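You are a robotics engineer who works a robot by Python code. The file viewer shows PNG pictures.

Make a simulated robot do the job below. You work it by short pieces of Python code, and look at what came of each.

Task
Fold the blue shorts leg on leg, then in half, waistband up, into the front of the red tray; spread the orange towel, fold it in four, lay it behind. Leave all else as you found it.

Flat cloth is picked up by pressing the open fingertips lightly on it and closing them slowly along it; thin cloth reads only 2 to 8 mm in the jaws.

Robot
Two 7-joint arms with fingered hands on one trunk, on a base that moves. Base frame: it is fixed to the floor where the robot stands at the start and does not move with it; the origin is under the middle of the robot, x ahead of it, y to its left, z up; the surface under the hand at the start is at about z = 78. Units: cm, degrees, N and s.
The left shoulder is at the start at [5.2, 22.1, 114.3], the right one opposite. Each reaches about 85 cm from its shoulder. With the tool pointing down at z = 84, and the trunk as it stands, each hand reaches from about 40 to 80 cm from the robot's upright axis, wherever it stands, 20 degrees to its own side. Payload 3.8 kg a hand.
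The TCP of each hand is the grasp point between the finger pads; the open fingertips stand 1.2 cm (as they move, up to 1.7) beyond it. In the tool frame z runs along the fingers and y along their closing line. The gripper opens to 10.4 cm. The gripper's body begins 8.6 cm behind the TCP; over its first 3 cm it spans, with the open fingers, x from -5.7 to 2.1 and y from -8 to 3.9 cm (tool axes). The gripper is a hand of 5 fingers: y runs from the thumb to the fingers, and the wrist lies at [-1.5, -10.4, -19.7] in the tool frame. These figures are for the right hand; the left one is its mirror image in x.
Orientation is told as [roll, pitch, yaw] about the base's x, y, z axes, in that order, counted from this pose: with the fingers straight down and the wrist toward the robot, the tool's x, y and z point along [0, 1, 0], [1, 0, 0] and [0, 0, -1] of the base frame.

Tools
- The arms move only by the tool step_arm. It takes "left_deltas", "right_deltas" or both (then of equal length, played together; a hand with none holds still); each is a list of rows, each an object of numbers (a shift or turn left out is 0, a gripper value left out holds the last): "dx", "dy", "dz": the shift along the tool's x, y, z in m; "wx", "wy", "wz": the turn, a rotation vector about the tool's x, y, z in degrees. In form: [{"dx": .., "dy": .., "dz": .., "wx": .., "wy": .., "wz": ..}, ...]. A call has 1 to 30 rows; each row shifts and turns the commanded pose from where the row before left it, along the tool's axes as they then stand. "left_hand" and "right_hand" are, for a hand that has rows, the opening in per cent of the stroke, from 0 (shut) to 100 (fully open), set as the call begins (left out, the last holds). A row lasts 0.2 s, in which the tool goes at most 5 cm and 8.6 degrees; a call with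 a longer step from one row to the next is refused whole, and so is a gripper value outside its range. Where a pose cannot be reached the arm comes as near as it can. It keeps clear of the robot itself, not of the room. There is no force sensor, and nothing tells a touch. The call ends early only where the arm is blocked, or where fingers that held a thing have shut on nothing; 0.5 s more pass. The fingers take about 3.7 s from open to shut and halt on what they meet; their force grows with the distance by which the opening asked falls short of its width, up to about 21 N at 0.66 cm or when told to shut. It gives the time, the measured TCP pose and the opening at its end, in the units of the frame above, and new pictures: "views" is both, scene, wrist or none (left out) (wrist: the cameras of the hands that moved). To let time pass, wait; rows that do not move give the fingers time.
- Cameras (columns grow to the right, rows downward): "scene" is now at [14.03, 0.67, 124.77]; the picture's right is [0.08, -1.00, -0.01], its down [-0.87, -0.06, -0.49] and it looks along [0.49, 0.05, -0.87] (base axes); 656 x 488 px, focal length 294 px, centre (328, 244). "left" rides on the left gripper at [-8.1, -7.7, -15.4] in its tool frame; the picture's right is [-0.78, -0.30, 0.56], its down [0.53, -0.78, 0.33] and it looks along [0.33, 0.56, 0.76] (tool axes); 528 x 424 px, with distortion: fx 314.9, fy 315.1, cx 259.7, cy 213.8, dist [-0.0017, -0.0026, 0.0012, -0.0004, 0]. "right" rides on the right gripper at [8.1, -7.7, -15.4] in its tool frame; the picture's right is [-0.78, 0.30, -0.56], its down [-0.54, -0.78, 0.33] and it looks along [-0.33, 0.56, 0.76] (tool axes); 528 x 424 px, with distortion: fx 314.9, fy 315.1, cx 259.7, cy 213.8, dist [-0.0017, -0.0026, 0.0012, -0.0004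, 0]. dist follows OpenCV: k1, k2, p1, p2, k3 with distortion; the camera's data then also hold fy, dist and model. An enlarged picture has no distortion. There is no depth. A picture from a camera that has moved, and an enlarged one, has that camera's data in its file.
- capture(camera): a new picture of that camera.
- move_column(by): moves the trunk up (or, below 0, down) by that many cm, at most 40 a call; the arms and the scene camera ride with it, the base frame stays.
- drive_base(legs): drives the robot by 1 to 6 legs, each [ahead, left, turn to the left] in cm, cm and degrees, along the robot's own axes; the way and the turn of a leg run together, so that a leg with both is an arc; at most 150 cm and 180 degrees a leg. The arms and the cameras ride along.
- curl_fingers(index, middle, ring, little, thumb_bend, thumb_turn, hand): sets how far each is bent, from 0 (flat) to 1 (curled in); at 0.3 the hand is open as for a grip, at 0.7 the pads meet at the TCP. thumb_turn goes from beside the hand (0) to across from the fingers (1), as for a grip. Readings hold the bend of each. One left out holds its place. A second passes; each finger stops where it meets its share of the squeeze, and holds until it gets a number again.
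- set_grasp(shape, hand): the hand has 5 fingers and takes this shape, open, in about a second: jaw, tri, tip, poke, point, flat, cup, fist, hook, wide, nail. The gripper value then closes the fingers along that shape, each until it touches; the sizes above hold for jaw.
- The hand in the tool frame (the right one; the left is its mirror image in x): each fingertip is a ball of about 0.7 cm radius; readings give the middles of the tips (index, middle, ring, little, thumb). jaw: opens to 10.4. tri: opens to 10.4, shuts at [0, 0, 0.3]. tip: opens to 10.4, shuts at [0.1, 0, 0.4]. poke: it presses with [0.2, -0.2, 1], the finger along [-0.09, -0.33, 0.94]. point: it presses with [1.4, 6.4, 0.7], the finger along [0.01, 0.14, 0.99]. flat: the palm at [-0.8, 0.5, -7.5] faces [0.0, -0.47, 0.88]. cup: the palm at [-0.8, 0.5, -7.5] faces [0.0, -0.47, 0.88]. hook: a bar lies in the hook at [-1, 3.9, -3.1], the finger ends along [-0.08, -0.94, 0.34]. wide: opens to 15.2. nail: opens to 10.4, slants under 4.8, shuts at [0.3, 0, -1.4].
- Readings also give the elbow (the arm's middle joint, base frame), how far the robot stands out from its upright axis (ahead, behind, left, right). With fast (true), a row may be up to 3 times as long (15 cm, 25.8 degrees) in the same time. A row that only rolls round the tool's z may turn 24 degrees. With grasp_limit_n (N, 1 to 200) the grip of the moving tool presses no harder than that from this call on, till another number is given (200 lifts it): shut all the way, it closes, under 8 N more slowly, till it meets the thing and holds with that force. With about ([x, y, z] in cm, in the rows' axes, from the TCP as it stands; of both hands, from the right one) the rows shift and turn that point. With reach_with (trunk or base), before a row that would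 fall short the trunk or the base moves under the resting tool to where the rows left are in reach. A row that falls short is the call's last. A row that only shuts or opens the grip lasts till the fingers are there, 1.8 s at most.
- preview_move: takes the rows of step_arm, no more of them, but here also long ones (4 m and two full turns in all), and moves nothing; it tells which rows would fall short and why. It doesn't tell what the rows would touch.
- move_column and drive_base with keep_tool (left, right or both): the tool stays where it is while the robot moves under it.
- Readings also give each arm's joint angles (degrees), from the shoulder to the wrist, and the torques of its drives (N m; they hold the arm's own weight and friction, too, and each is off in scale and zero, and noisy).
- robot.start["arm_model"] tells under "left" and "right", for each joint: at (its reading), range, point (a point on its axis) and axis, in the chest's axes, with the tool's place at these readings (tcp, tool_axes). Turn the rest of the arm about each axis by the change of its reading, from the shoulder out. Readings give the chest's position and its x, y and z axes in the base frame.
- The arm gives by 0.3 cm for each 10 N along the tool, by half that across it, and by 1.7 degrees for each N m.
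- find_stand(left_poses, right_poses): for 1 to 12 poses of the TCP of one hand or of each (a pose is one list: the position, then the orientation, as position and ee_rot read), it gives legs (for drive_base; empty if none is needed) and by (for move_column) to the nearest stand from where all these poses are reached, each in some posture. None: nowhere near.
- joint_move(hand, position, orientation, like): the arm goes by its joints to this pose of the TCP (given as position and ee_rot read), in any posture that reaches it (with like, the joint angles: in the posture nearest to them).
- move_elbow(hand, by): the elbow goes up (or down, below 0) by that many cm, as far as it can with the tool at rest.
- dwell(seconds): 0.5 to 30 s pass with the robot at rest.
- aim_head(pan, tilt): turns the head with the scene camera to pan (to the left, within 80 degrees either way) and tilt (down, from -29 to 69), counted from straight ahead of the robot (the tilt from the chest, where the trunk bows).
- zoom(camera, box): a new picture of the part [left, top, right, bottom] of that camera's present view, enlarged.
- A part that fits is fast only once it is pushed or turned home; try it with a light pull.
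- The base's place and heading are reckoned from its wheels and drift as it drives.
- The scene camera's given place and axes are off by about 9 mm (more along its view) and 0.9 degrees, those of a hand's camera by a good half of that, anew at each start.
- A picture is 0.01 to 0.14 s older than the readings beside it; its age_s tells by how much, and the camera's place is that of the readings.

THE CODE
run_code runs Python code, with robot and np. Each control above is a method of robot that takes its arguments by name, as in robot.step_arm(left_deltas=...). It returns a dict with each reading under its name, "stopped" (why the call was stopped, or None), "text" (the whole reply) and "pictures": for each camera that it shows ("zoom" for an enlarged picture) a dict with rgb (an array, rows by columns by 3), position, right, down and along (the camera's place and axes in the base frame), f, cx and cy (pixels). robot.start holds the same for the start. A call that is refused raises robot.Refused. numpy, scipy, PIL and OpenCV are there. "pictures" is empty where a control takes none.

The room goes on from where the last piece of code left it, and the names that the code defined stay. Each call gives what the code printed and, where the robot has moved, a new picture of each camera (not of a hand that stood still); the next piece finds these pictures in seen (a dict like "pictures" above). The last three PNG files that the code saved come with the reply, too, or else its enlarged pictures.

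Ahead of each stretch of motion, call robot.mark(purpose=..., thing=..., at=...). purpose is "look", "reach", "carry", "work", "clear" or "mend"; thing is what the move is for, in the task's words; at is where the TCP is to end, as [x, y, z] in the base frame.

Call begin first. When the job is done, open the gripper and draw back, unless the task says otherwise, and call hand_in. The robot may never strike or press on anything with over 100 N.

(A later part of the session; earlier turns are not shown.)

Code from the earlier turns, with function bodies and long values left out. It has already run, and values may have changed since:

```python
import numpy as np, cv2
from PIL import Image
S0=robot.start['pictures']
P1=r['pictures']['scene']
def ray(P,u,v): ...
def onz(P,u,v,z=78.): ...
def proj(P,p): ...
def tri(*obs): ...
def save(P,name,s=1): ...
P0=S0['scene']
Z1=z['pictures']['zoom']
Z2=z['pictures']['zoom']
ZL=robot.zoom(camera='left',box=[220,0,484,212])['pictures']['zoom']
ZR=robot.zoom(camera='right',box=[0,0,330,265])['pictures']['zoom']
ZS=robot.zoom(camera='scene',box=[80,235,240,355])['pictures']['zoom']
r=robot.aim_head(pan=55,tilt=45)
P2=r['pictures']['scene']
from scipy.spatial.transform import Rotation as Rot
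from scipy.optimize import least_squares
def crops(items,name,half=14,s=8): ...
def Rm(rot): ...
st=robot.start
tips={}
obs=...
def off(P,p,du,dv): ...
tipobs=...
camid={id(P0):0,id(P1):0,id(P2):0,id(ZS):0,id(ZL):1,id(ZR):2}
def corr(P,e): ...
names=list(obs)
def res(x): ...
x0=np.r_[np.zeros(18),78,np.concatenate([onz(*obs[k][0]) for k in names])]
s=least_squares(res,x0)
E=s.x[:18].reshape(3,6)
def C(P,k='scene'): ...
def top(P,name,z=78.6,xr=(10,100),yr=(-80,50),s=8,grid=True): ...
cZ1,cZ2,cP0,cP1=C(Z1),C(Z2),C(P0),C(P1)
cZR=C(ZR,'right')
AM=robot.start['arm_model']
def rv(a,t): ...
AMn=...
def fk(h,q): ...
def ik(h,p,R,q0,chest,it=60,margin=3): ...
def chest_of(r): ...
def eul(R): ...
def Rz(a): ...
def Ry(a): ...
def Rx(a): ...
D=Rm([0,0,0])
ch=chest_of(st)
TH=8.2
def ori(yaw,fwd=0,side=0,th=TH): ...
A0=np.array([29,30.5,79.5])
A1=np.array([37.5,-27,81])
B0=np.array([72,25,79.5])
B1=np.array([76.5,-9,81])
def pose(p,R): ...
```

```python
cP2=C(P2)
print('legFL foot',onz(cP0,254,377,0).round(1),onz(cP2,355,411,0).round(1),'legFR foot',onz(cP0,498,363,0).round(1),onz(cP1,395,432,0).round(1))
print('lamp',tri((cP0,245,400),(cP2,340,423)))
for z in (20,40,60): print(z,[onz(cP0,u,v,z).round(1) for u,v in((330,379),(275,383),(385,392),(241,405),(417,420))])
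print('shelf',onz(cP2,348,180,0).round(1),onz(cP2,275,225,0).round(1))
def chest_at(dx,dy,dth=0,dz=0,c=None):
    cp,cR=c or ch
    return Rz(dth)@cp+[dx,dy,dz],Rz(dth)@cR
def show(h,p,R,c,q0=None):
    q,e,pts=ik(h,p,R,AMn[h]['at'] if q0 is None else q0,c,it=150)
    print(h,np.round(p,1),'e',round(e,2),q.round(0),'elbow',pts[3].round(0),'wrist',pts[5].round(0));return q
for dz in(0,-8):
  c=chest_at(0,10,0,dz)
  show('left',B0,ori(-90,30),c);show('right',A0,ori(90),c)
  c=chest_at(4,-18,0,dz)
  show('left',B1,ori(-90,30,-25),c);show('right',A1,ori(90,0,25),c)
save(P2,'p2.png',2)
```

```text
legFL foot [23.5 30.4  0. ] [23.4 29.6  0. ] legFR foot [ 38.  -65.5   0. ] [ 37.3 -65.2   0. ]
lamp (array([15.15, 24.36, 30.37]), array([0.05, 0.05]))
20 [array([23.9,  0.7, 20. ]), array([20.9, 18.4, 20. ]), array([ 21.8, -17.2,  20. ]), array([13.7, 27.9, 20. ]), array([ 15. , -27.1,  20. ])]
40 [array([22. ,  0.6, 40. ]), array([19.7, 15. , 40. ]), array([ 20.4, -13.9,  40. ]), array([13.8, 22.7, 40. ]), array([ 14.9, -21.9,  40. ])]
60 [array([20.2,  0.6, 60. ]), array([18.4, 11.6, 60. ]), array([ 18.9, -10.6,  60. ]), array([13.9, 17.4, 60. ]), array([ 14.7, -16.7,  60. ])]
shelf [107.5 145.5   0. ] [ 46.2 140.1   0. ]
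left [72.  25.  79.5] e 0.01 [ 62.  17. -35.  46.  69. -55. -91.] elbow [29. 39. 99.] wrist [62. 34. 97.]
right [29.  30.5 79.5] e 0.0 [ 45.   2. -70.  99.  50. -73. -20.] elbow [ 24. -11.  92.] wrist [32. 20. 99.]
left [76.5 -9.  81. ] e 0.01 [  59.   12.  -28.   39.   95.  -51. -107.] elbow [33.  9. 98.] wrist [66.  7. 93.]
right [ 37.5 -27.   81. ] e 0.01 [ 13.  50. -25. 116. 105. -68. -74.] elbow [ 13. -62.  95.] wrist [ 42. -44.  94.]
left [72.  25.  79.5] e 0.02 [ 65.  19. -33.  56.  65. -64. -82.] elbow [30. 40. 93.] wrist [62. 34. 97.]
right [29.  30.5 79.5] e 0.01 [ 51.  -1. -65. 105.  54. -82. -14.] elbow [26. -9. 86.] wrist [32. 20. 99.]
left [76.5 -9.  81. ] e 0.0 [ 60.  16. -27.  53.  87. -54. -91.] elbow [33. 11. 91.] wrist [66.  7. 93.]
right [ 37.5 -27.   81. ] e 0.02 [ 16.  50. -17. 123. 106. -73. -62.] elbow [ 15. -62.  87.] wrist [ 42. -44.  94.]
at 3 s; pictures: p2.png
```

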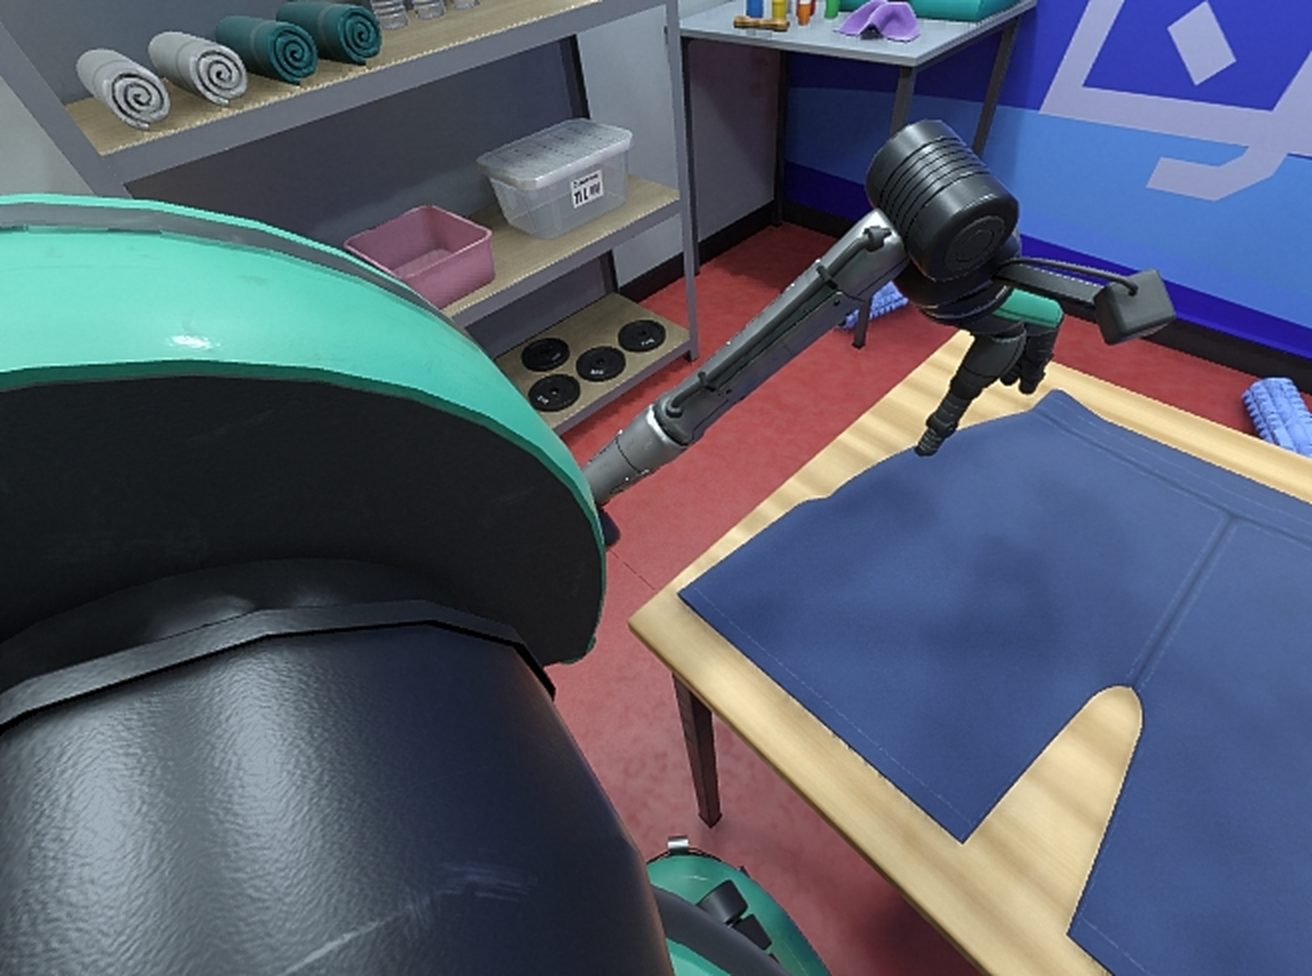

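```python
from scipy.interpolate import CubicSpline, PchipInterpolator
from scipy.spatial.transform import Slerp, RotationSpline
last=r
def cur(h): return np.array(last[h+'_position'],float),Rm(last[h+'_ee_rot'])
def rows_of(start,poses):
    p,R=start;out=[]
    for p2,R2 in poses:
        d=R.T@(np.array(p2)-p)/100;w=np.degrees(Rot.from_matrix(R.T@R2).as_rotvec())
        out.append(dict(dx=float(d[0]),dy=float(d[1]),dz=float(d[2]),wx=float(w[0]),wy=float(w[1]),wz=float(w[2])));p,R=np.array(p2,float),R2
    return out
def ease(n,a=.25,b=.25):
    t=(np.arange(2000)+.5)/2000;v=np.ones_like(t)
    if a: v=np.minimum(v,.15+.85*t/a)
    if b: v=np.minimum(v,.15+.85*(1-t)/b)
    s=np.r_[0,np.cumsum(v)];s/=s[-1]
    return np.interp(np.arange(1,n+1)/n,np.linspace(0,1,2001),s)
def plan(W,v=3.5,w=7.,n=None,a=.25,b=.25,starts=None):
    # W: {hand:[(p,R),...]} with equal numbers of waypoints
    full={h:[(starts or {}).get(h) or cur(h)]+[(np.array(p,float),R) for p,R in W[h]] for h in W}
    m=len(next(iter(full.values())));seg=np.zeros(m-1)
    for h,f in full.items():
        for i in range(m-1):
            seg[i]=max(seg[i],np.linalg.norm(f[i+1][0]-f[i][0])/v,np.degrees(Rot.from_matrix(f[i][1].T@f[i+1][1]).magnitude())/w,.05)
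    k=np.r_[0,np.cumsum(seg)]
    N=n or max(2,int(np.ceil(k[-1]*(1+.5*(a+b)))))
    while True:
        s=np.minimum(ease(N,a,b)*k[-1],k[-1]);P={};Rw={}
        for h,f in full.items():
            ps=PchipInterpolator(k,np.array([x[0] for x in f]))(s);Rs=Slerp(k,Rot.from_matrix([x[1] for x in f]))(s).as_matrix()
            P[h]=list(zip(ps,Rs));Rw[h]=rows_of(f[0],P[h])
        if all(np.linalg.norm([x['dx'],x['dy'],x['dz']])<.0495 and np.linalg.norm([x['wx'],x['wy'],x['wz']])<8.5 for h in Rw for x in Rw[h]): return Rw,P
        N+=1
def brief(r,hs=('left','right')):
    print('t',r['time'],'stopped',r['stopped'],'base',r['robot x, y, heading'],'chest',r['chest position'])
    for h in hs: print(' ',h,r[h+'_position'],r[h+'_ee_rot'],'open',r[h+'_opening'],'q',r[h+'_joint angles'],'elb',r[h+'_elbow'])
def prev(Rw):
    print(len(next(iter(Rw.values()))),'rows:',robot.preview_move(**{h+'_deltas':Rw[h][:30] for h in Rw})['text'])
def run(Rw,hands=None,views=None,quiet=False,**kw):
    global last
    n=len(next(iter(Rw.values())))
    for i in range(0,n,30):
        a={h+'_deltas':Rw[h][i:i+30] for h in Rw}
        if hands and i==0: a.update({h+'_hand':hands[h] for h in hands})
        if views and i+30>=n: a['views']=views
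        last=robot.step_arm(**a,**kw)
        if last['stopped']: break
    if not quiet or last['stopped']: brief(last,tuple(Rw))
    return last
U=Rz(TH)@np.array([1.,0,0]);V=Rz(TH)@np.array([0,1.,0]);Zv=np.array([0,0,1.])
B0=np.array([72.7,25.2,79.9]);A0=np.array([28,30.3,79.9])
for dy in(0,-5):
    Rw,P=plan({'left':[(B0+[0,dy,4],ori(-90,30)),(B0+[0,dy,0],ori(-90,30))],'right':[([40,8+dy,92],ori(45)),(A0+[0,dy,4],ori(90)),(A0+[0,dy,0],ori(90))][1:]},v=4,w=7.5)
    prev(Rw)
```

```text
23 rows: every row is in reach
left fingertips at the last pose, as now bent (base frame): [[73.1, 19.4, 79.4], [74.6, 19.6, 80.2], [75.9, 19.6, 81.4], [76.2, 20.0, 83.8], [71.9, 31.1, 79.8]]
right fingertips at the last pose, as now bent (base frame): [[26.5, 35.9, 79.5], [28.2, 36.3, 79.4], [29.9, 36.5, 79.8], [31.4, 36.5, 81.7], [28.8, 24.4, 79.7]]
22 rows: every row is in reach
left fingertips at the last pose, as now bent (base frame): [[73.1, 14.4, 79.4], [74.7, 14.5, 80.2], [75.9, 14.6, 81.4], [76.2, 15.0, 83.8], [71.9, 26.1, 79.8]]
right fingertips at the last pose, as now bent (base frame): [[26.5, 30.9, 79.5], [28.2, 31.2, 79.4], [29.9, 31.5, 79.8], [31.4, 31.5, 81.7], [28.8, 19.4, 79.7]]
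at 3 s; pictures: scene
```

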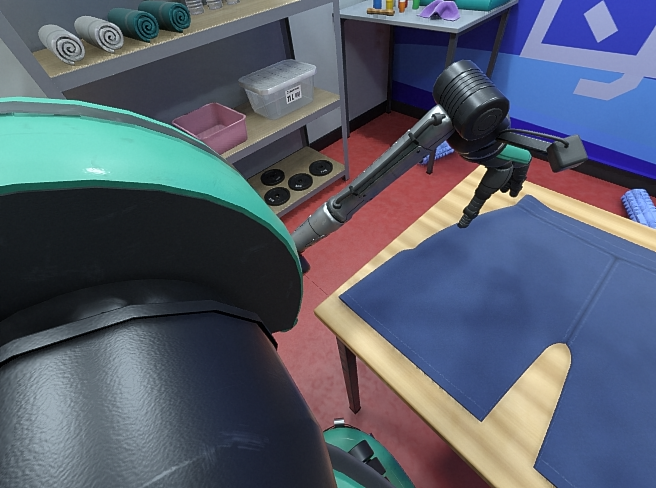

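```python
robot.mark(purpose="reach",thing="blue shorts, left waist corner and left hem corner",at=B0.round(1).tolist())
last=robot.aim_head(pan=22,tilt=50)
RB=ori(-90,30,-3);RA=ori(90)
Rw,P=plan({'left':[(B0+[0,0,3],RB)],'right':[(A0+[0,0,3],RA)]},v=4,w=7.5,a=.2,b=.3)
r=run(Rw,hands={'left':48,'right':48},views='both')
for h in('left','right'):print(r[h+'_fingertips'],r[h+'_bend'],r[h+'_joint torques'])
```

```text
t 9.0 stopped None base [-0.15, -0.3, 0.0] chest [1.23, 0.01, 114.84]
  left [72.65, 25.2, 82.88] [29.8, -2.9, -81.8] open 4.99 q [65.6, 21.1, -22.4, 38.1, 71.7, -65.1, -103.8] elb [29.91, 31.61, 101.59]
  right [27.96, 30.23, 82.81] [0.1, 0.0, 98.1] open 4.96 q [67.2, -13.0, -84.6, 81.6, 62.8, -60.3, -8.0] elb [29.08, -12.69, 100.09]
[[-0.68, 3.18, 0.46], [1.11, 3.21, 0.32], [2.65, 3.34, -0.03], [4.29, 3.41, -1.19], [0.02, -3.34, 0.29]] [0.51, 0.51, 0.51, 0.51, 0.51, 1.0] [18.28, 2.07, 3.68, 5.75, 0.88, 0.46, 0.04]
[[0.59, 3.25, 0.4], [-1.09, 3.18, 0.39], [-2.73, 3.34, 0.03], [-4.25, 3.52, -1.24], [-0.01, -3.3, 0.31]] [0.51, 0.51, 0.51, 0.51, 0.51, 1.0] [8.64, -7.55, 3.55, 4.5, 0.17, 0.57, 0.17]
at 9 s; pictures: scene, right, left
```

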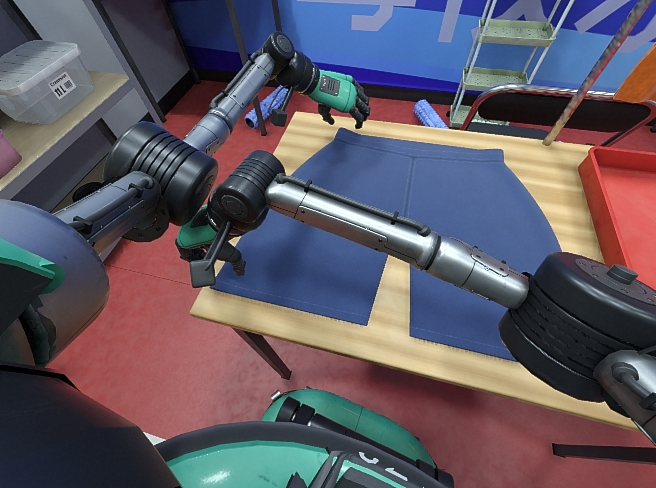

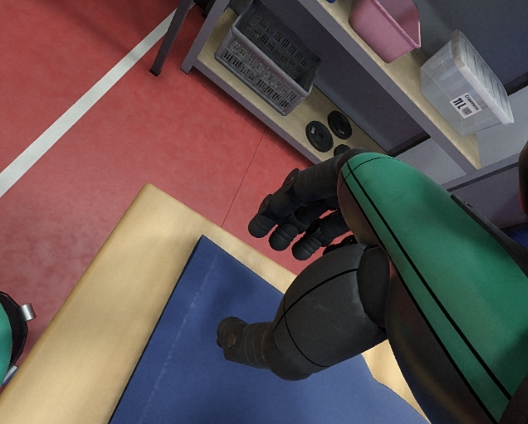

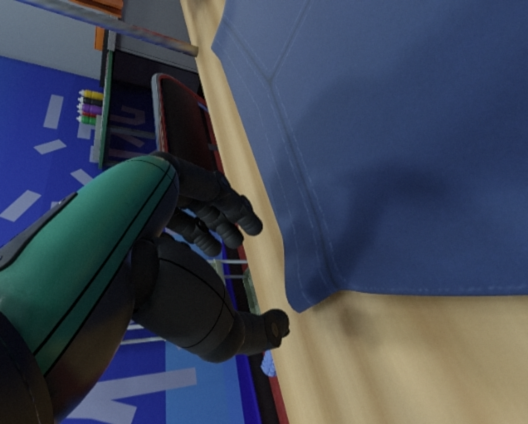

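```python
HL=C(seen['left'],'left');HR=C(seen['right'],'right');cZL=C(ZL,'left');S3=C(seen['scene'])
print('wl',tri((HL,298,312),(cZL,41.3,299)),[onz(HL,298,312,z).round(1) for z in(78.4,78.8,79.2)])
print('band side',tri((HL,343,290),(cZL,64,345)))
print('j',tri((HL,272,80),(cZL,335,139),(cZR,42,77)))
print('hl',tri((HR,203,235),(cP0,135.7,312.5),(cP2,339,297),(S3,213,288)),[onz(HR,203,235,z).round(1) for z in(78.4,78.8,79.2)])
print('tfl',tri((HR,148,183),(cP0,119,345),(cP2,314,311),(S3,191,313)))
a=top(HL,None,z=78.7,xr=(62,82),yr=(15,35),s=25);b=top(HR,None,z=78.7,xr=(18,38),yr=(20,40),s=25)
def tipsw(h,r=None):
    r=r or last;return np.array(r[h+'_position'])+np.array(r[h+'_fingertips'])@Rm(r[h+'_ee_rot']).T
for im,h,x1,y1 in((a,'left',82,35),(b,'right',38,40)):
    print(h,tipsw(h).round(1))
    for t in tipsw(h): cv2.circle(im,(int((y1-t[1])*25),int((x1-t[0])*25)),17,(255,0,0),1)
Image.fromarray(np.hstack([a,b])).save('a.png')
```

```text
wl (array([74.87, 27.26, 79.01]), array([0.19, 0.19])) [array([75.4, 27.1, 78.4]), array([74.8, 27.2, 78.8]), array([74.3, 27.3, 79.2])]
band side (array([70.56, 27.21, 78.5 ]), array([0.16, 0.16]))
j (array([70.99,  7.56, 78.29]), array([0.21, 0.22, 0.15]))
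hl (array([24.92, 31.59, 80.12]), array([0.2 , 0.13, 0.16, 0.4 ])) [array([25. , 32.6, 78.4]), array([25. , 32.3, 78.8]), array([24.9, 32.1, 79.2])]
tfl (array([19.99, 32.58, 79.35]), array([0.08, 0.11, 0.15, 0.12]))
left [[72.8 22.  82.3]
 [74.2 22.2 83.3]
 [75.4 22.3 84.4]
 [76.2 22.4 86.2]
 [72.3 28.5 82.5]]
right [[26.9 33.4 82.4]
 [28.6 33.5 82.4]
 [30.2 33.9 82.8]
 [31.7 34.3 84. ]
 [28.4 27.  82.5]]
at 9 s; pictures: a.png
```

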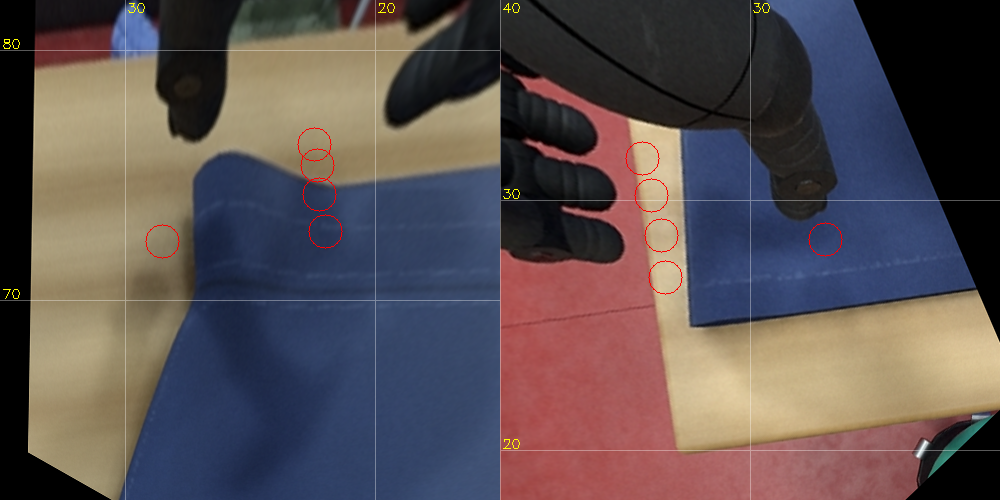

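```python
RB=ori(-90,30,-6);RA=ori(90,0,-1.5)
B0=np.array([72.3,25.1,79.7]);A0=np.array([28,30.15,79.6])
Rw,P=plan({'left':[(B0,RB)],'right':[(A0,RA)]},v=.8,w=3,a=.1,b=.5)
r=run(Rw,views='wrist')
for h in('left','right'):print(r[h+'_fingertips'],r[h+'_bend'],r[h+'_joint torques'],tipsw(h).round(2))
```

```text
t 10.7 stopped None base [-0.15, -0.3, 0.0] chest [1.24, 0.01, 114.89]
  left [72.4, 25.1, 79.76] [30.4, -5.9, -81.8] open 4.99 q [64.3, 19.5, -19.6, 32.2, 74.9, -62.5, -111.2] elb [29.8, 30.91, 101.09]
  right [28.0, 30.16, 79.59] [-0.2, 1.5, 98.2] open 4.96 q [68.1, -13.7, -89.7, 78.2, 64.2, -56.0, -8.1] elb [29.1, -12.3, 100.43]
[[-0.68, 3.18, 0.46], [1.11, 3.21, 0.32], [2.65, 3.34, -0.03], [4.29, 3.41, -1.19], [0.02, -3.34, 0.29]] [0.51, 0.51, 0.51, 0.51, 0.51, 1.0] [17.7, 3.18, 2.97, 6.31, 0.87, 0.27, 0.1] [[72.51 21.84 79.35]
 [73.96 22.13 80.37]
 [75.1  22.27 81.46]
 [75.9  22.51 83.29]
 [72.09 28.39 79.18]]
[[0.59, 3.25, 0.4], [-1.09, 3.18, 0.39], [-2.73, 3.34, 0.03], [-4.25, 3.52, -1.24], [-0.01, -3.3, 0.31]] [0.51, 0.51, 0.51, 0.51, 0.51, 1.0] [8.83, -8.04, 3.51, 4.0, 0.29, 0.64, 0.07] [[26.96 33.28 79.1 ]
 [28.63 33.45 79.12]
 [30.23 33.85 79.48]
 [31.7  34.28 80.75]
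 [28.48 26.89 79.37]]
at 11 s; pictures: scene, right, left
```

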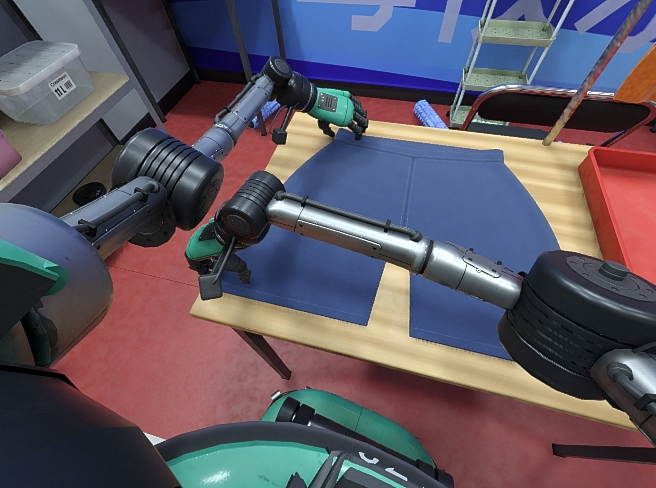

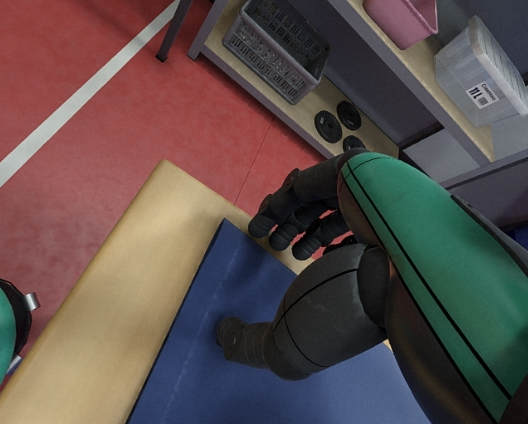

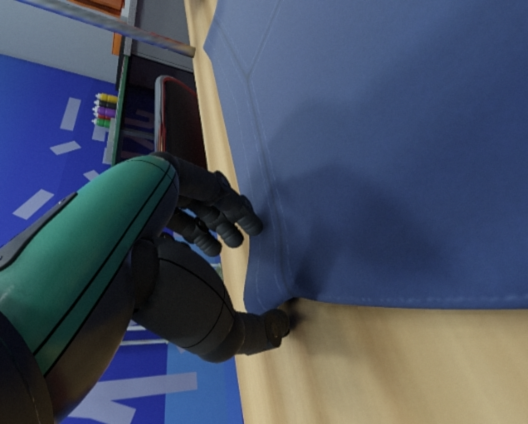

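```python
def dmove(h,d,R=None): return (cur(h)[0]+np.array(d,float),cur(h)[1] if R is None else R)
def rel(h,ds):
    R=cur(h)[1];return [dict(zip(('dx','dy','dz'),map(float,R.T@np.array(d,float)/100))) for d in ds]
r=run({h:rel(h,[[0,0,-.25]]*2) for h in('left','right')},views='wrist')
for h in('left','right'):print(r[h+'_fingertips'],r[h+'_bend'],r[h+'_joint torques'],tipsw(h).round(2))
```

```text
t 11.6 stopped None base [-0.15, -0.3, 0.0] chest [1.13, -0.02, 114.9]
  left [72.41, 25.13, 79.56] [30.6, -5.7, -81.7] open 4.99 q [64.6, 19.2, -19.6, 31.2, 74.8, -62.1, -111.9] elb [29.89, 30.81, 101.19]
  right [27.95, 30.19, 79.18] [-0.3, 1.5, 98.2] open 4.96 q [67.7, -13.7, -89.9, 77.7, 64.0, -55.5, -8.5] elb [28.99, -12.31, 100.19]
[[-0.68, 3.18, 0.46], [1.11, 3.21, 0.32], [2.65, 3.34, -0.03], [4.29, 3.41, -1.19], [0.06, -3.29, 0.34]] [0.51, 0.51, 0.51, 0.51, 0.5, 1.0] [15.14, 1.98, 1.94, 4.15, 0.44, 0.34, 0.07] [[72.53 21.88 79.14]
 [73.97 22.16 80.17]
 [75.11 22.3  81.26]
 [75.91 22.53 83.09]
 [72.16 28.38 78.97]]
[[0.59, 3.25, 0.4], [-1.09, 3.18, 0.39], [-2.73, 3.34, 0.03], [-4.25, 3.52, -1.24], [-0.01, -3.3, 0.31]] [0.51, 0.51, 0.51, 0.51, 0.51, 1.0] [8.88, -7.33, 3.16, 3.99, 0.32, 0.63, 0.08] [[26.91 33.31 78.69]
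 [28.58 33.48 78.71]
 [30.18 33.88 79.08]
 [31.64 34.31 80.35]
 [28.43 26.92 78.96]]
at 12 s; pictures: scene, right
```

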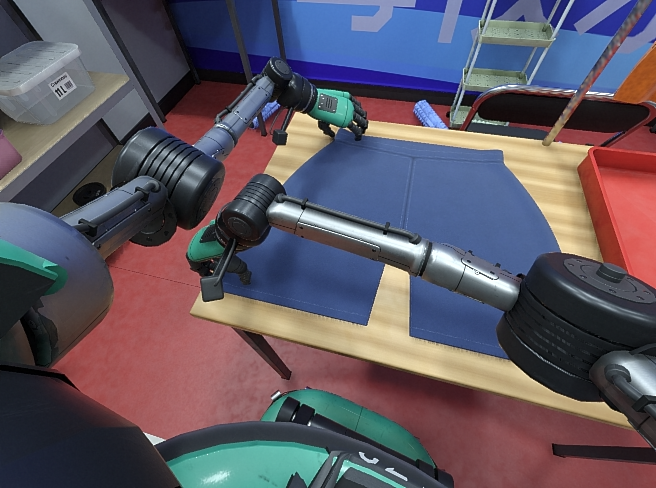

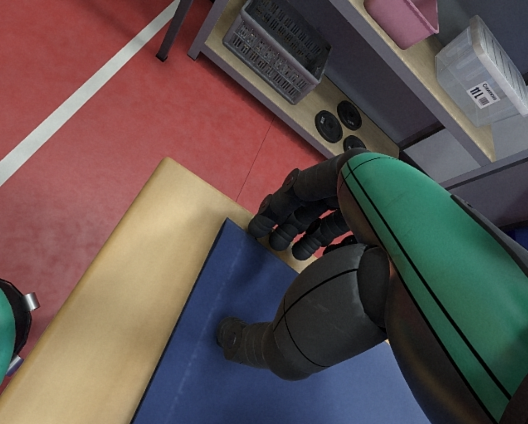

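```python
r=run({'right':rel('right',[[0,0,-.3]])})
print(r['right_fingertips'],r['right_joint torques'])
robot.mark(purpose="work",thing="blue shorts: pinch the left side edge",at=[72.7,23,79.5])
ds=[-V*.25]*8+[V*0]*3
r=run({h:rel(h,ds) for h in('left','right')},hands={'left':0,'right':0},views='wrist')
for h in('left','right'):print(r[h+'_fingertips'],r[h+'_bend'],r[h+'_joint torques'])
```

```text
t 12.3 stopped None base [-0.15, -0.3, 0.0] chest [1.14, -0.05, 114.9]
  right [27.94, 30.19, 79.02] [-0.3, 1.4, 98.2] open 4.96 q [67.5, -13.8, -90.0, 77.5, 63.9, -55.3, -8.6] elb [28.9, -12.3, 100.2]
[[0.59, 3.25, 0.4], [-1.09, 3.18, 0.39], [-2.73, 3.34, 0.03], [-4.25, 3.52, -1.24], [-0.01, -3.3, 0.31]] [8.24, -6.8, 2.94, 3.57, 0.24, 0.35, 0.17]
t 15.2 stopped None base [-0.15, -0.3, 0.0] chest [1.12, -0.06, 114.9]
  left [72.62, 23.1, 79.63] [30.4, -6.3, -81.8] open 0.0 q [64.0, 17.8, -19.9, 32.7, 74.1, -61.2, -109.8] elb [29.91, 30.1, 100.8]
  right [28.29, 28.28, 79.18] [-0.3, 1.3, 98.2] open 0.0 q [67.6, -9.7, -89.7, 82.2, 63.7, -55.9, -8.1] elb [29.51, -14.31, 99.91]
[[-0.52, 0.64, 0.52], [1.02, 0.31, 0.39], [2.73, -0.13, 0.13], [4.3, 0.18, -1.24], [0.02, -1.04, 0.45]] [0.68, 0.71, 0.72, 0.72, 0.69, 1.0] [14.78, 2.47, 1.88, 4.8, 0.32, 0.33, 0.1]
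[[0.83, 0.17, 0.38], [-0.98, 0.33, 0.48], [-2.78, 0.0, 0.01], [-4.22, 0.22, -1.08], [-0.14, -0.91, 0.32]] [0.7, 0.71, 0.72, 0.72, 0.68, 1.0] [8.28, -5.41, 1.64, 2.63, 0.32, 0.05, 0.13]
at 15 s; pictures: scene, right, left
```

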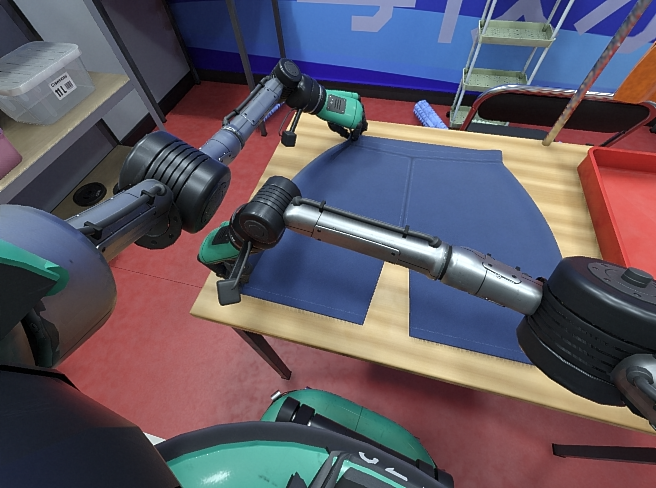

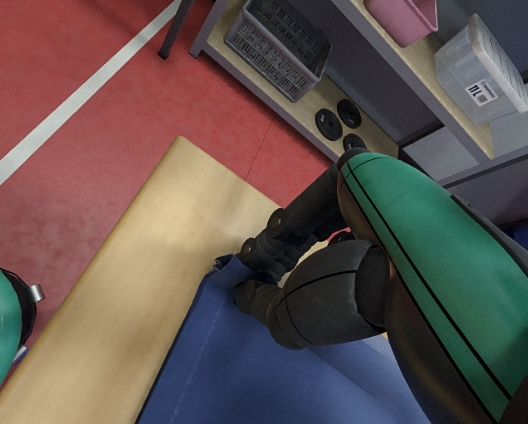

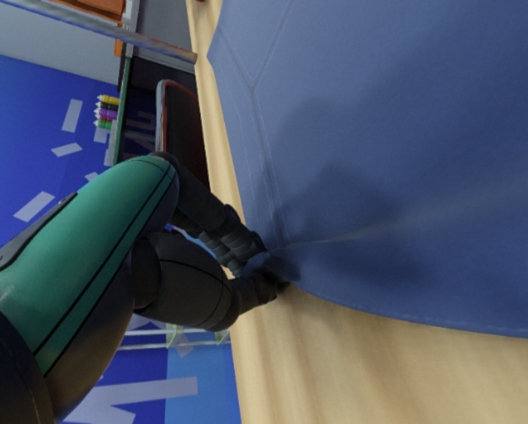

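```python
save(robot.zoom(camera='right',box=[180,210,320,322])['pictures']['zoom'],'a.png')
save(robot.zoom(camera='left',box=[190,205,330,317])['pictures']['zoom'],'b.png')
```

```text
at 15 s; pictures: a.png, b.png
```

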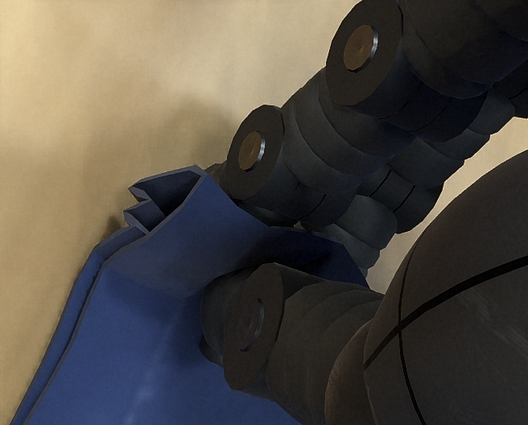

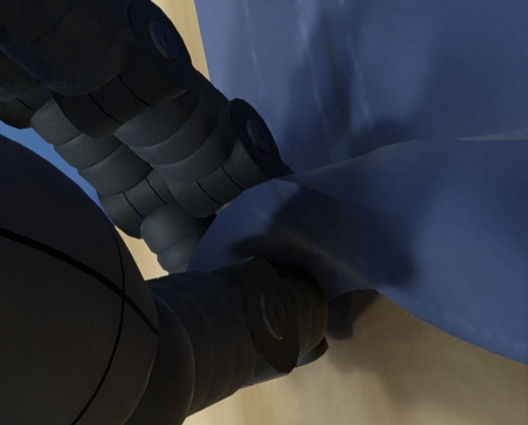

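```python
O=np.array([29.65,1.3,0])
def uv(p): d=np.array(p,float)-O;return np.array([d@U,d@V,p[2]])
def xy(u,v,z): return O+U*u+V*v+Zv*z
for k,p in zip(names,s.x[19:].reshape(-1,3)):print(k,uv(p).round(1))
uB,vB,_=uv(cur('left')[0]);uA,vA,_=uv(cur('right')[0]);print(uB,vB,uA,vA)
WL=[(xy(uB,15.2,82.3),ori(-90,30,-3)),(xy(uB,13.6,86.3),ori(-90,30,0)),(xy(uB,11,89.8),ori(-90,30,0))]
WR=[(xy(uA,26.2,84.5),ori(90)),(xy(uA,21.5,94.5),ori(90,0,5)),(xy(uA,11.5,103),ori(90,0,10))]
Rw,P=plan({'left':WL,'right':WR},v=2.4,w=5,a=.3,b=.2)
prev(Rw)
robot.mark(purpose="work",thing="blue shorts: fold left leg onto right leg",at=xy(uA,-26.5,80.5).round(1).tolist())
r=run(Rw,views='both')
```

```text
wl [48.9 19.3 78.8]
wr [ 47.9 -19.5  78.8]
j [41.5  0.3 78.8]
cr [18.8  0.1 78.8]
hl [ 0.1 31.5 78.9]
hli [ 0.   3.4 78.8]
hri [-0.  -3.4 78.8]
hr [  0.2 -31.5  78.9]
tfl [-4.9 33.  78.4]
45.639995396887855 15.448356552463965 2.5020329573401114 26.898138059731643
16 rows: every row is in reach
left fingertips at the last pose, as now bent (base frame): [[73.2, 18.1, 88.8], [74.4, 18.6, 89.6], [75.7, 19.1, 90.7], [76.4, 18.9, 92.7], [73.3, 19.8, 89.1]]
right fingertips at the last pose, as now bent (base frame): [[29.7, 13.2, 102.4], [31.5, 13.6, 102.4], [33.3, 13.5, 102.7], [34.7, 13.7, 103.9], [30.7, 12.1, 102.3]]
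t 19.6 stopped None base [-0.15, -0.3, 0.0] chest [1.25, 0.01, 114.87]
  left [73.29, 18.67, 89.4] [29.6, -0.1, -81.8] open 0.0 q [74.4, 25.5, -47.8, 48.8, 82.2, -60.4, -85.3] elb [30.89, 32.7, 105.11]
  right [30.6, 13.08, 102.67] [0.2, -9.7, 98.1] open 0.0 q [83.1, 22.3, -66.1, 118.9, 90.2, -65.8, -5.4] elb [32.5, -30.7, 108.09]
at 20 s; pictures: scene, right, left
```

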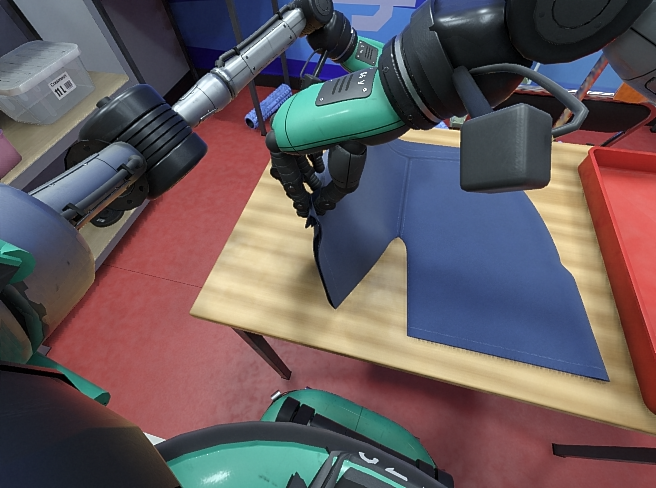

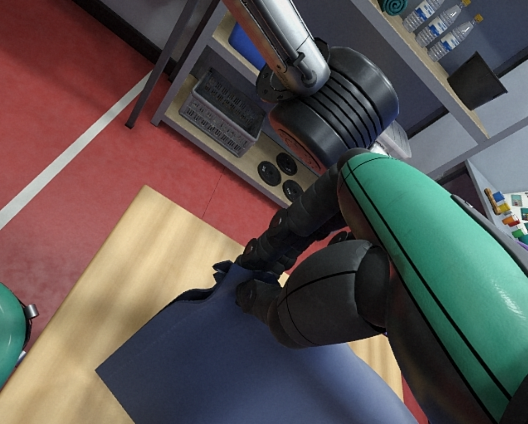

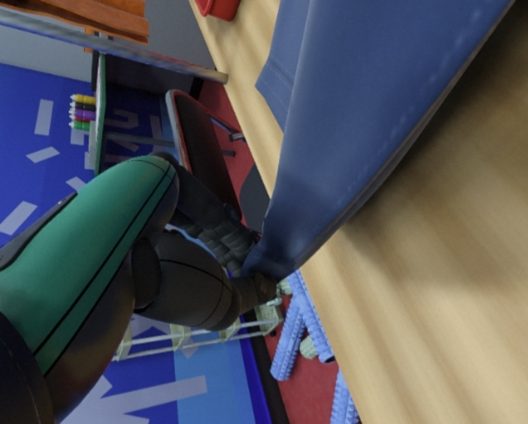

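```python
S4=C(seen['scene']);HL=C(seen['left'],'left');HR=C(seen['right'],'right')
top(S4,'a.png',z=78.6,xr=(15,90),yr=(-45,40),s=10)
for n,(u_,v_) in dict(hr=(609,381),hri=(407,336),cr=(400,237),j=(405,156)).items(): print(n,uv(onz(S4,u_,v_,78.6)).round(1))
print('wr',uv(onz(HL,255,86,78.6)).round(1))
print('hli',uv(tri((S4,336,308),(HR,95,370))[0]),tri((S4,336,308),(HR,95,370)))
```

```text
hr [  0.6 -31.3  78.6]
hri [ 0.1 -3.  78.6]
cr [18.7  0.4 78.6]
j [41.8  2.1 78.6]
wr [ 48.1 -18.   78.6]
hli [ 0.6324843   8.38552107 81.74      ] (array([29.08,  9.69, 81.74]), array([0.27, 0.27]))
at 20 s; pictures: a.png
```

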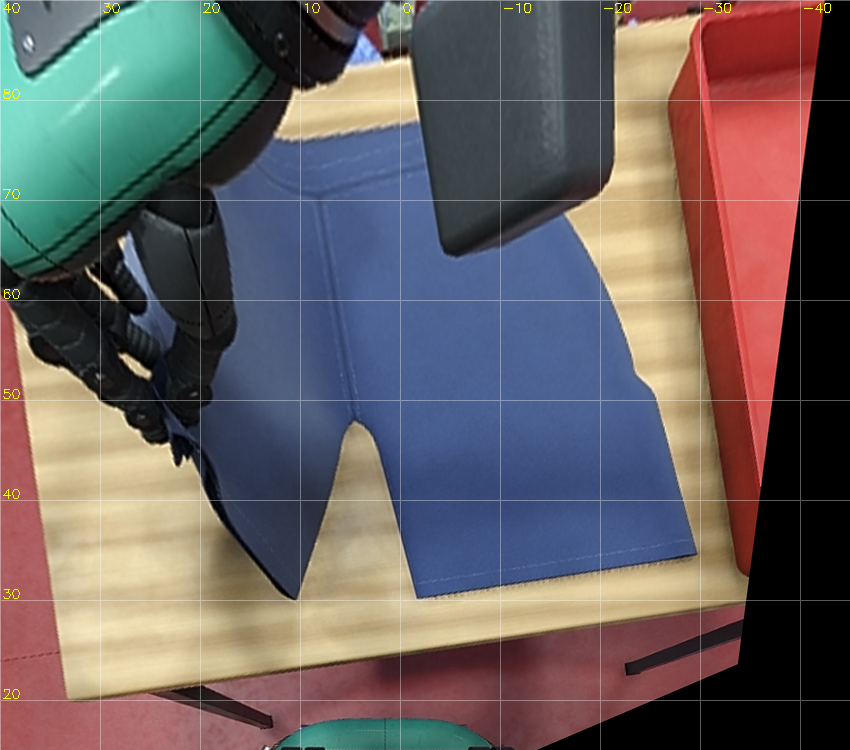

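```python
last=robot.drive_base(legs=[[3.2,-19.8,0]])
brief(last)
last=robot.aim_head(pan=0,tilt=52)
S5=C(last['pictures']['scene'])
print(uv(cur('left')[0]).round(1),uv(cur('right')[0]).round(1))
top(S5,'a.png',z=78.6,xr=(15,95),yr=(-75,25),s=9)
```

```text
t 23.7 stopped None base [3.44, -19.72, 0.1] chest [4.33, -19.81, 114.87]
  left [76.38, -1.02, 89.46] [29.9, 0.1, -81.7] open 0.0 q [74.3, 25.7, -47.9, 49.2, 81.9, -60.2, -85.1] elb [33.9, 13.0, 105.01]
  right [33.65, -6.68, 102.65] [0.2, -9.6, 98.2] open 0.0 q [83.1, 22.3, -66.1, 118.8, 90.2, -65.8, -5.4] elb [35.7, -50.51, 108.1]
[45.9 -9.  89.5] [  2.8  -8.5 102.7]
at 25 s; pictures: scene, right, left, a.png
```

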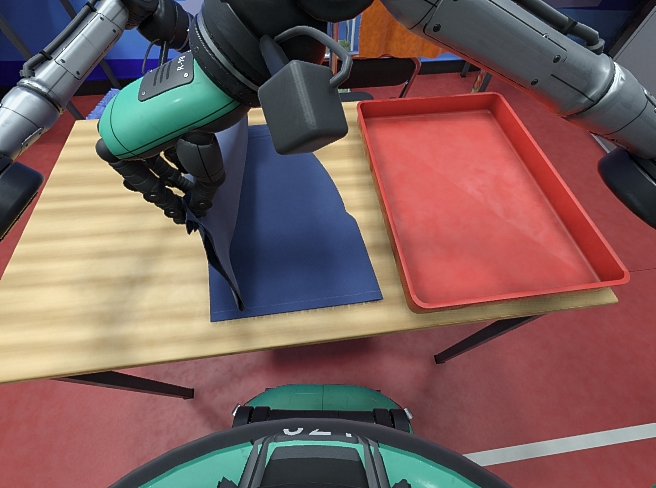

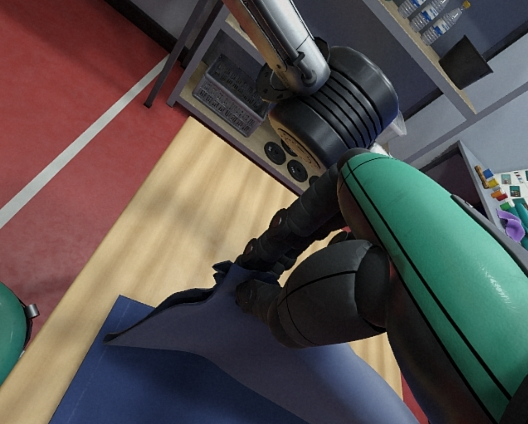

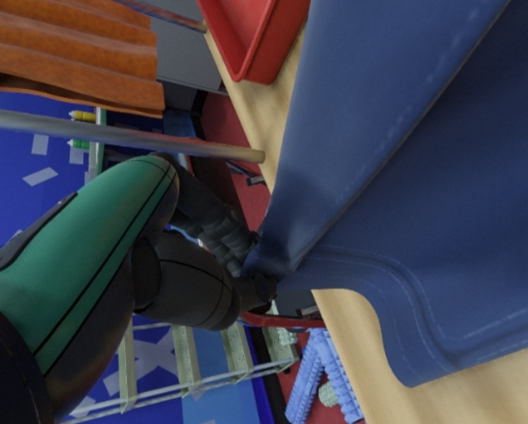

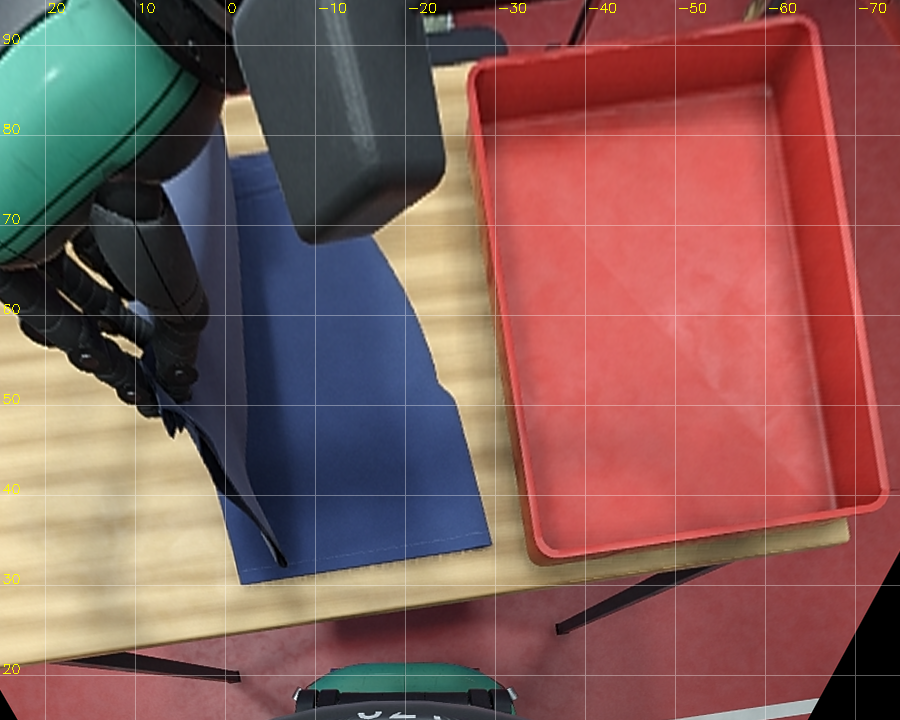

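```python
HL=C(seen['left'],'left');HR=C(seen['right'],'right')
print('tip',uv(tri((S5,242,310),(HR,104,339))[0]).round(1))
print('wr',uv(onz(HL,408,387,78.6)).round(1),'hr',uv(onz(S5,383,299,78.6)).round(1),'hri',uv(onz(S5,211,321,78.6)).round(1),uv(onz(HR,119,295,78.6)).round(1))
uB=45.4;uA=2.9
WL=[(xy(uB,-11,87.3),ori(-90,30,6)),(xy(uB,-12.6,84.6),ori(-90,30,12)),(xy(uB,-13.4,82.3),ori(-90,30,17))]
WR=[(xy(uA,-17,98.5),ori(90,0,13)),(xy(uA,-23.2,90.8),ori(90,0,16)),(xy(uA,-26,82.8),ori(90,0,18))]
Rw,P=plan({'left':WL,'right':WR},v=2.4,w=5,a=.2,b=.35)
prev(Rw)
```

```text
tip [ 0.  -9.1 82.2]
wr [48.8 -0.9 78.6] hr [  0.4 -31.3  78.6] hri [ 0.1 -3.1 78.6] [-0.3 -3.6 78.6]
15 rows: every row is in reach
left fingertips at the last pose, as now bent (base frame): [[76.3, -5.9, 81.5], [77.5, -5.6, 82.4], [78.8, -5.5, 83.6], [79.7, -6.2, 85.3], [76.5, -4.4, 82.3]]
right fingertips at the last pose, as now bent (base frame): [[35.5, -23.7, 82.5], [37.1, -23.3, 82.5], [39.0, -23.6, 82.8], [40.4, -23.6, 84.0], [36.5, -24.8, 82.2]]
at 25 s; pictures: scene
```

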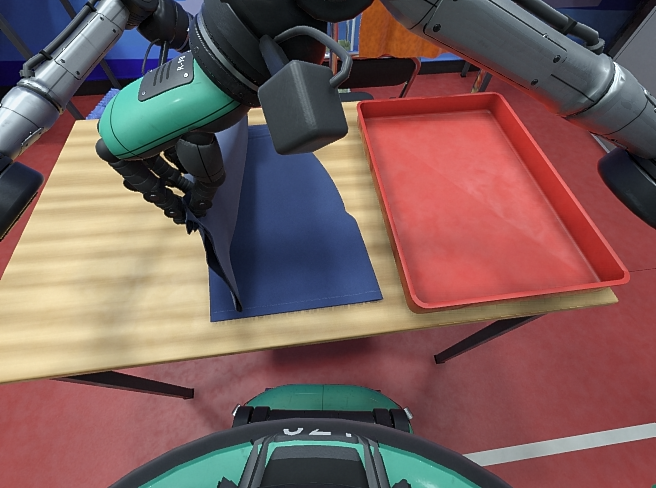

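```python
WL=[(xy(uB,-8.3,89),ori(-90,30,2)),(xy(uB,-8.6,88),ori(-90,30,4)),(xy(uB,-10.8,85.8),ori(-90,30,10)),(xy(uB,-13.4,82.3),ori(-90,30,17))]
WR=[(xy(uA,-2.8,101),ori(90,0,10)),(xy(uA,-5,97.6),ori(90,0,12)),(xy(uA,-15,91.5),ori(90,0,15)),(xy(uA,-25.5,82.8),ori(90,0,18))]
Rw,P=plan({'left':WL,'right':WR},v=2.0,w=5,a=.15,b=.25)
prev(Rw)
r=run(Rw,views='both')
top(C(seen['scene'] if False else r['pictures']['scene']),'a.png',z=78.8,xr=(20,90),yr=(-45,20),s=12)
```

```text
22 rows: every row is in reach
left fingertips at the last pose, as now bent (base frame): [[76.3, -5.9, 81.5], [77.6, -5.6, 82.4], [78.9, -5.4, 83.5], [79.7, -6.2, 85.3], [76.5, -4.3, 82.3]]
right fingertips at the last pose, as now bent (base frame): [[35.5, -23.2, 82.5], [37.0, -22.8, 82.5], [38.9, -23.1, 82.8], [40.3, -23.1, 84.0], [36.4, -24.3, 82.2]]
t 30.1 stopped None base [3.44, -19.7, 0.1] chest [4.32, -19.86, 114.89]
  left [76.47, -5.55, 82.28] [30.0, 17.0, -81.6] open 0.0 q [76.4, 13.5, -58.6, 38.9, 66.6, -56.6, -79.0] elb [35.6, 6.7, 104.9]
  right [36.16, -23.47, 82.82] [0.1, -18.2, 98.1] open 0.0 q [51.2, 59.5, -67.8, 121.6, 105.9, -47.1, -59.5] elb [20.8, -65.69, 102.51]
at 30 s; pictures: scene, right, left, a.png
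```

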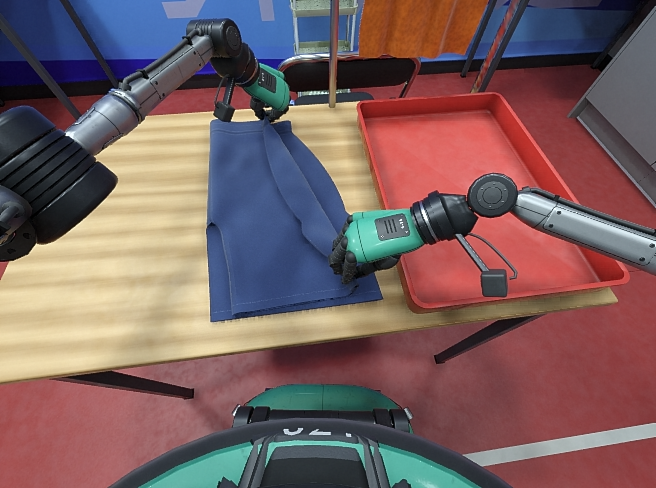

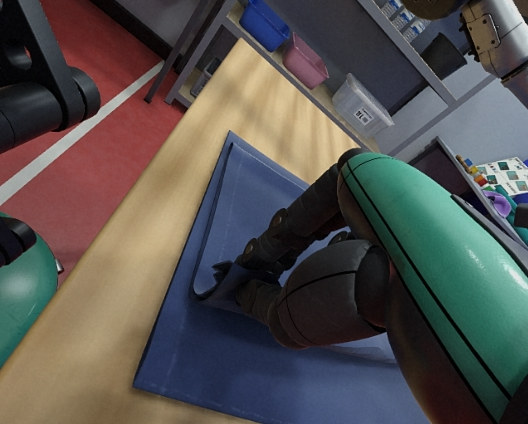

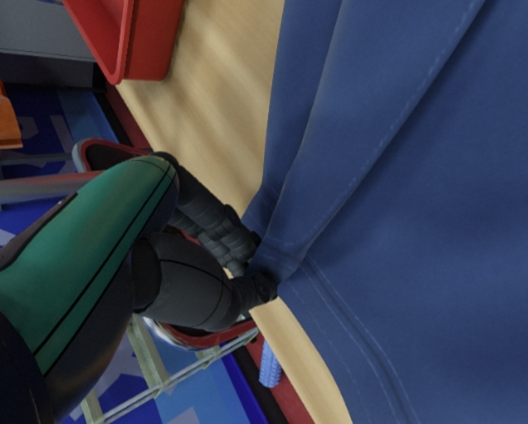

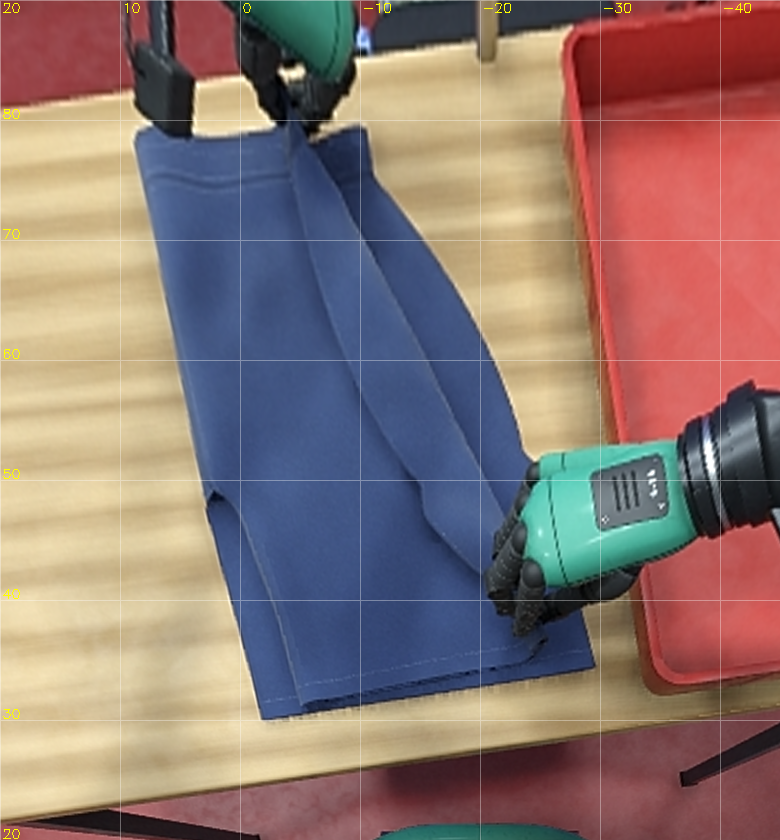

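```python
ZA=robot.zoom(camera='scene',box=[170,100,330,220])['pictures']['zoom'];save(ZA,'a.png')
ZB=robot.zoom(camera='scene',box=[190,200,390,340])['pictures']['zoom'];save(ZB,'b.png')
```

```text
at 30 s; pictures: a.png, b.png
```

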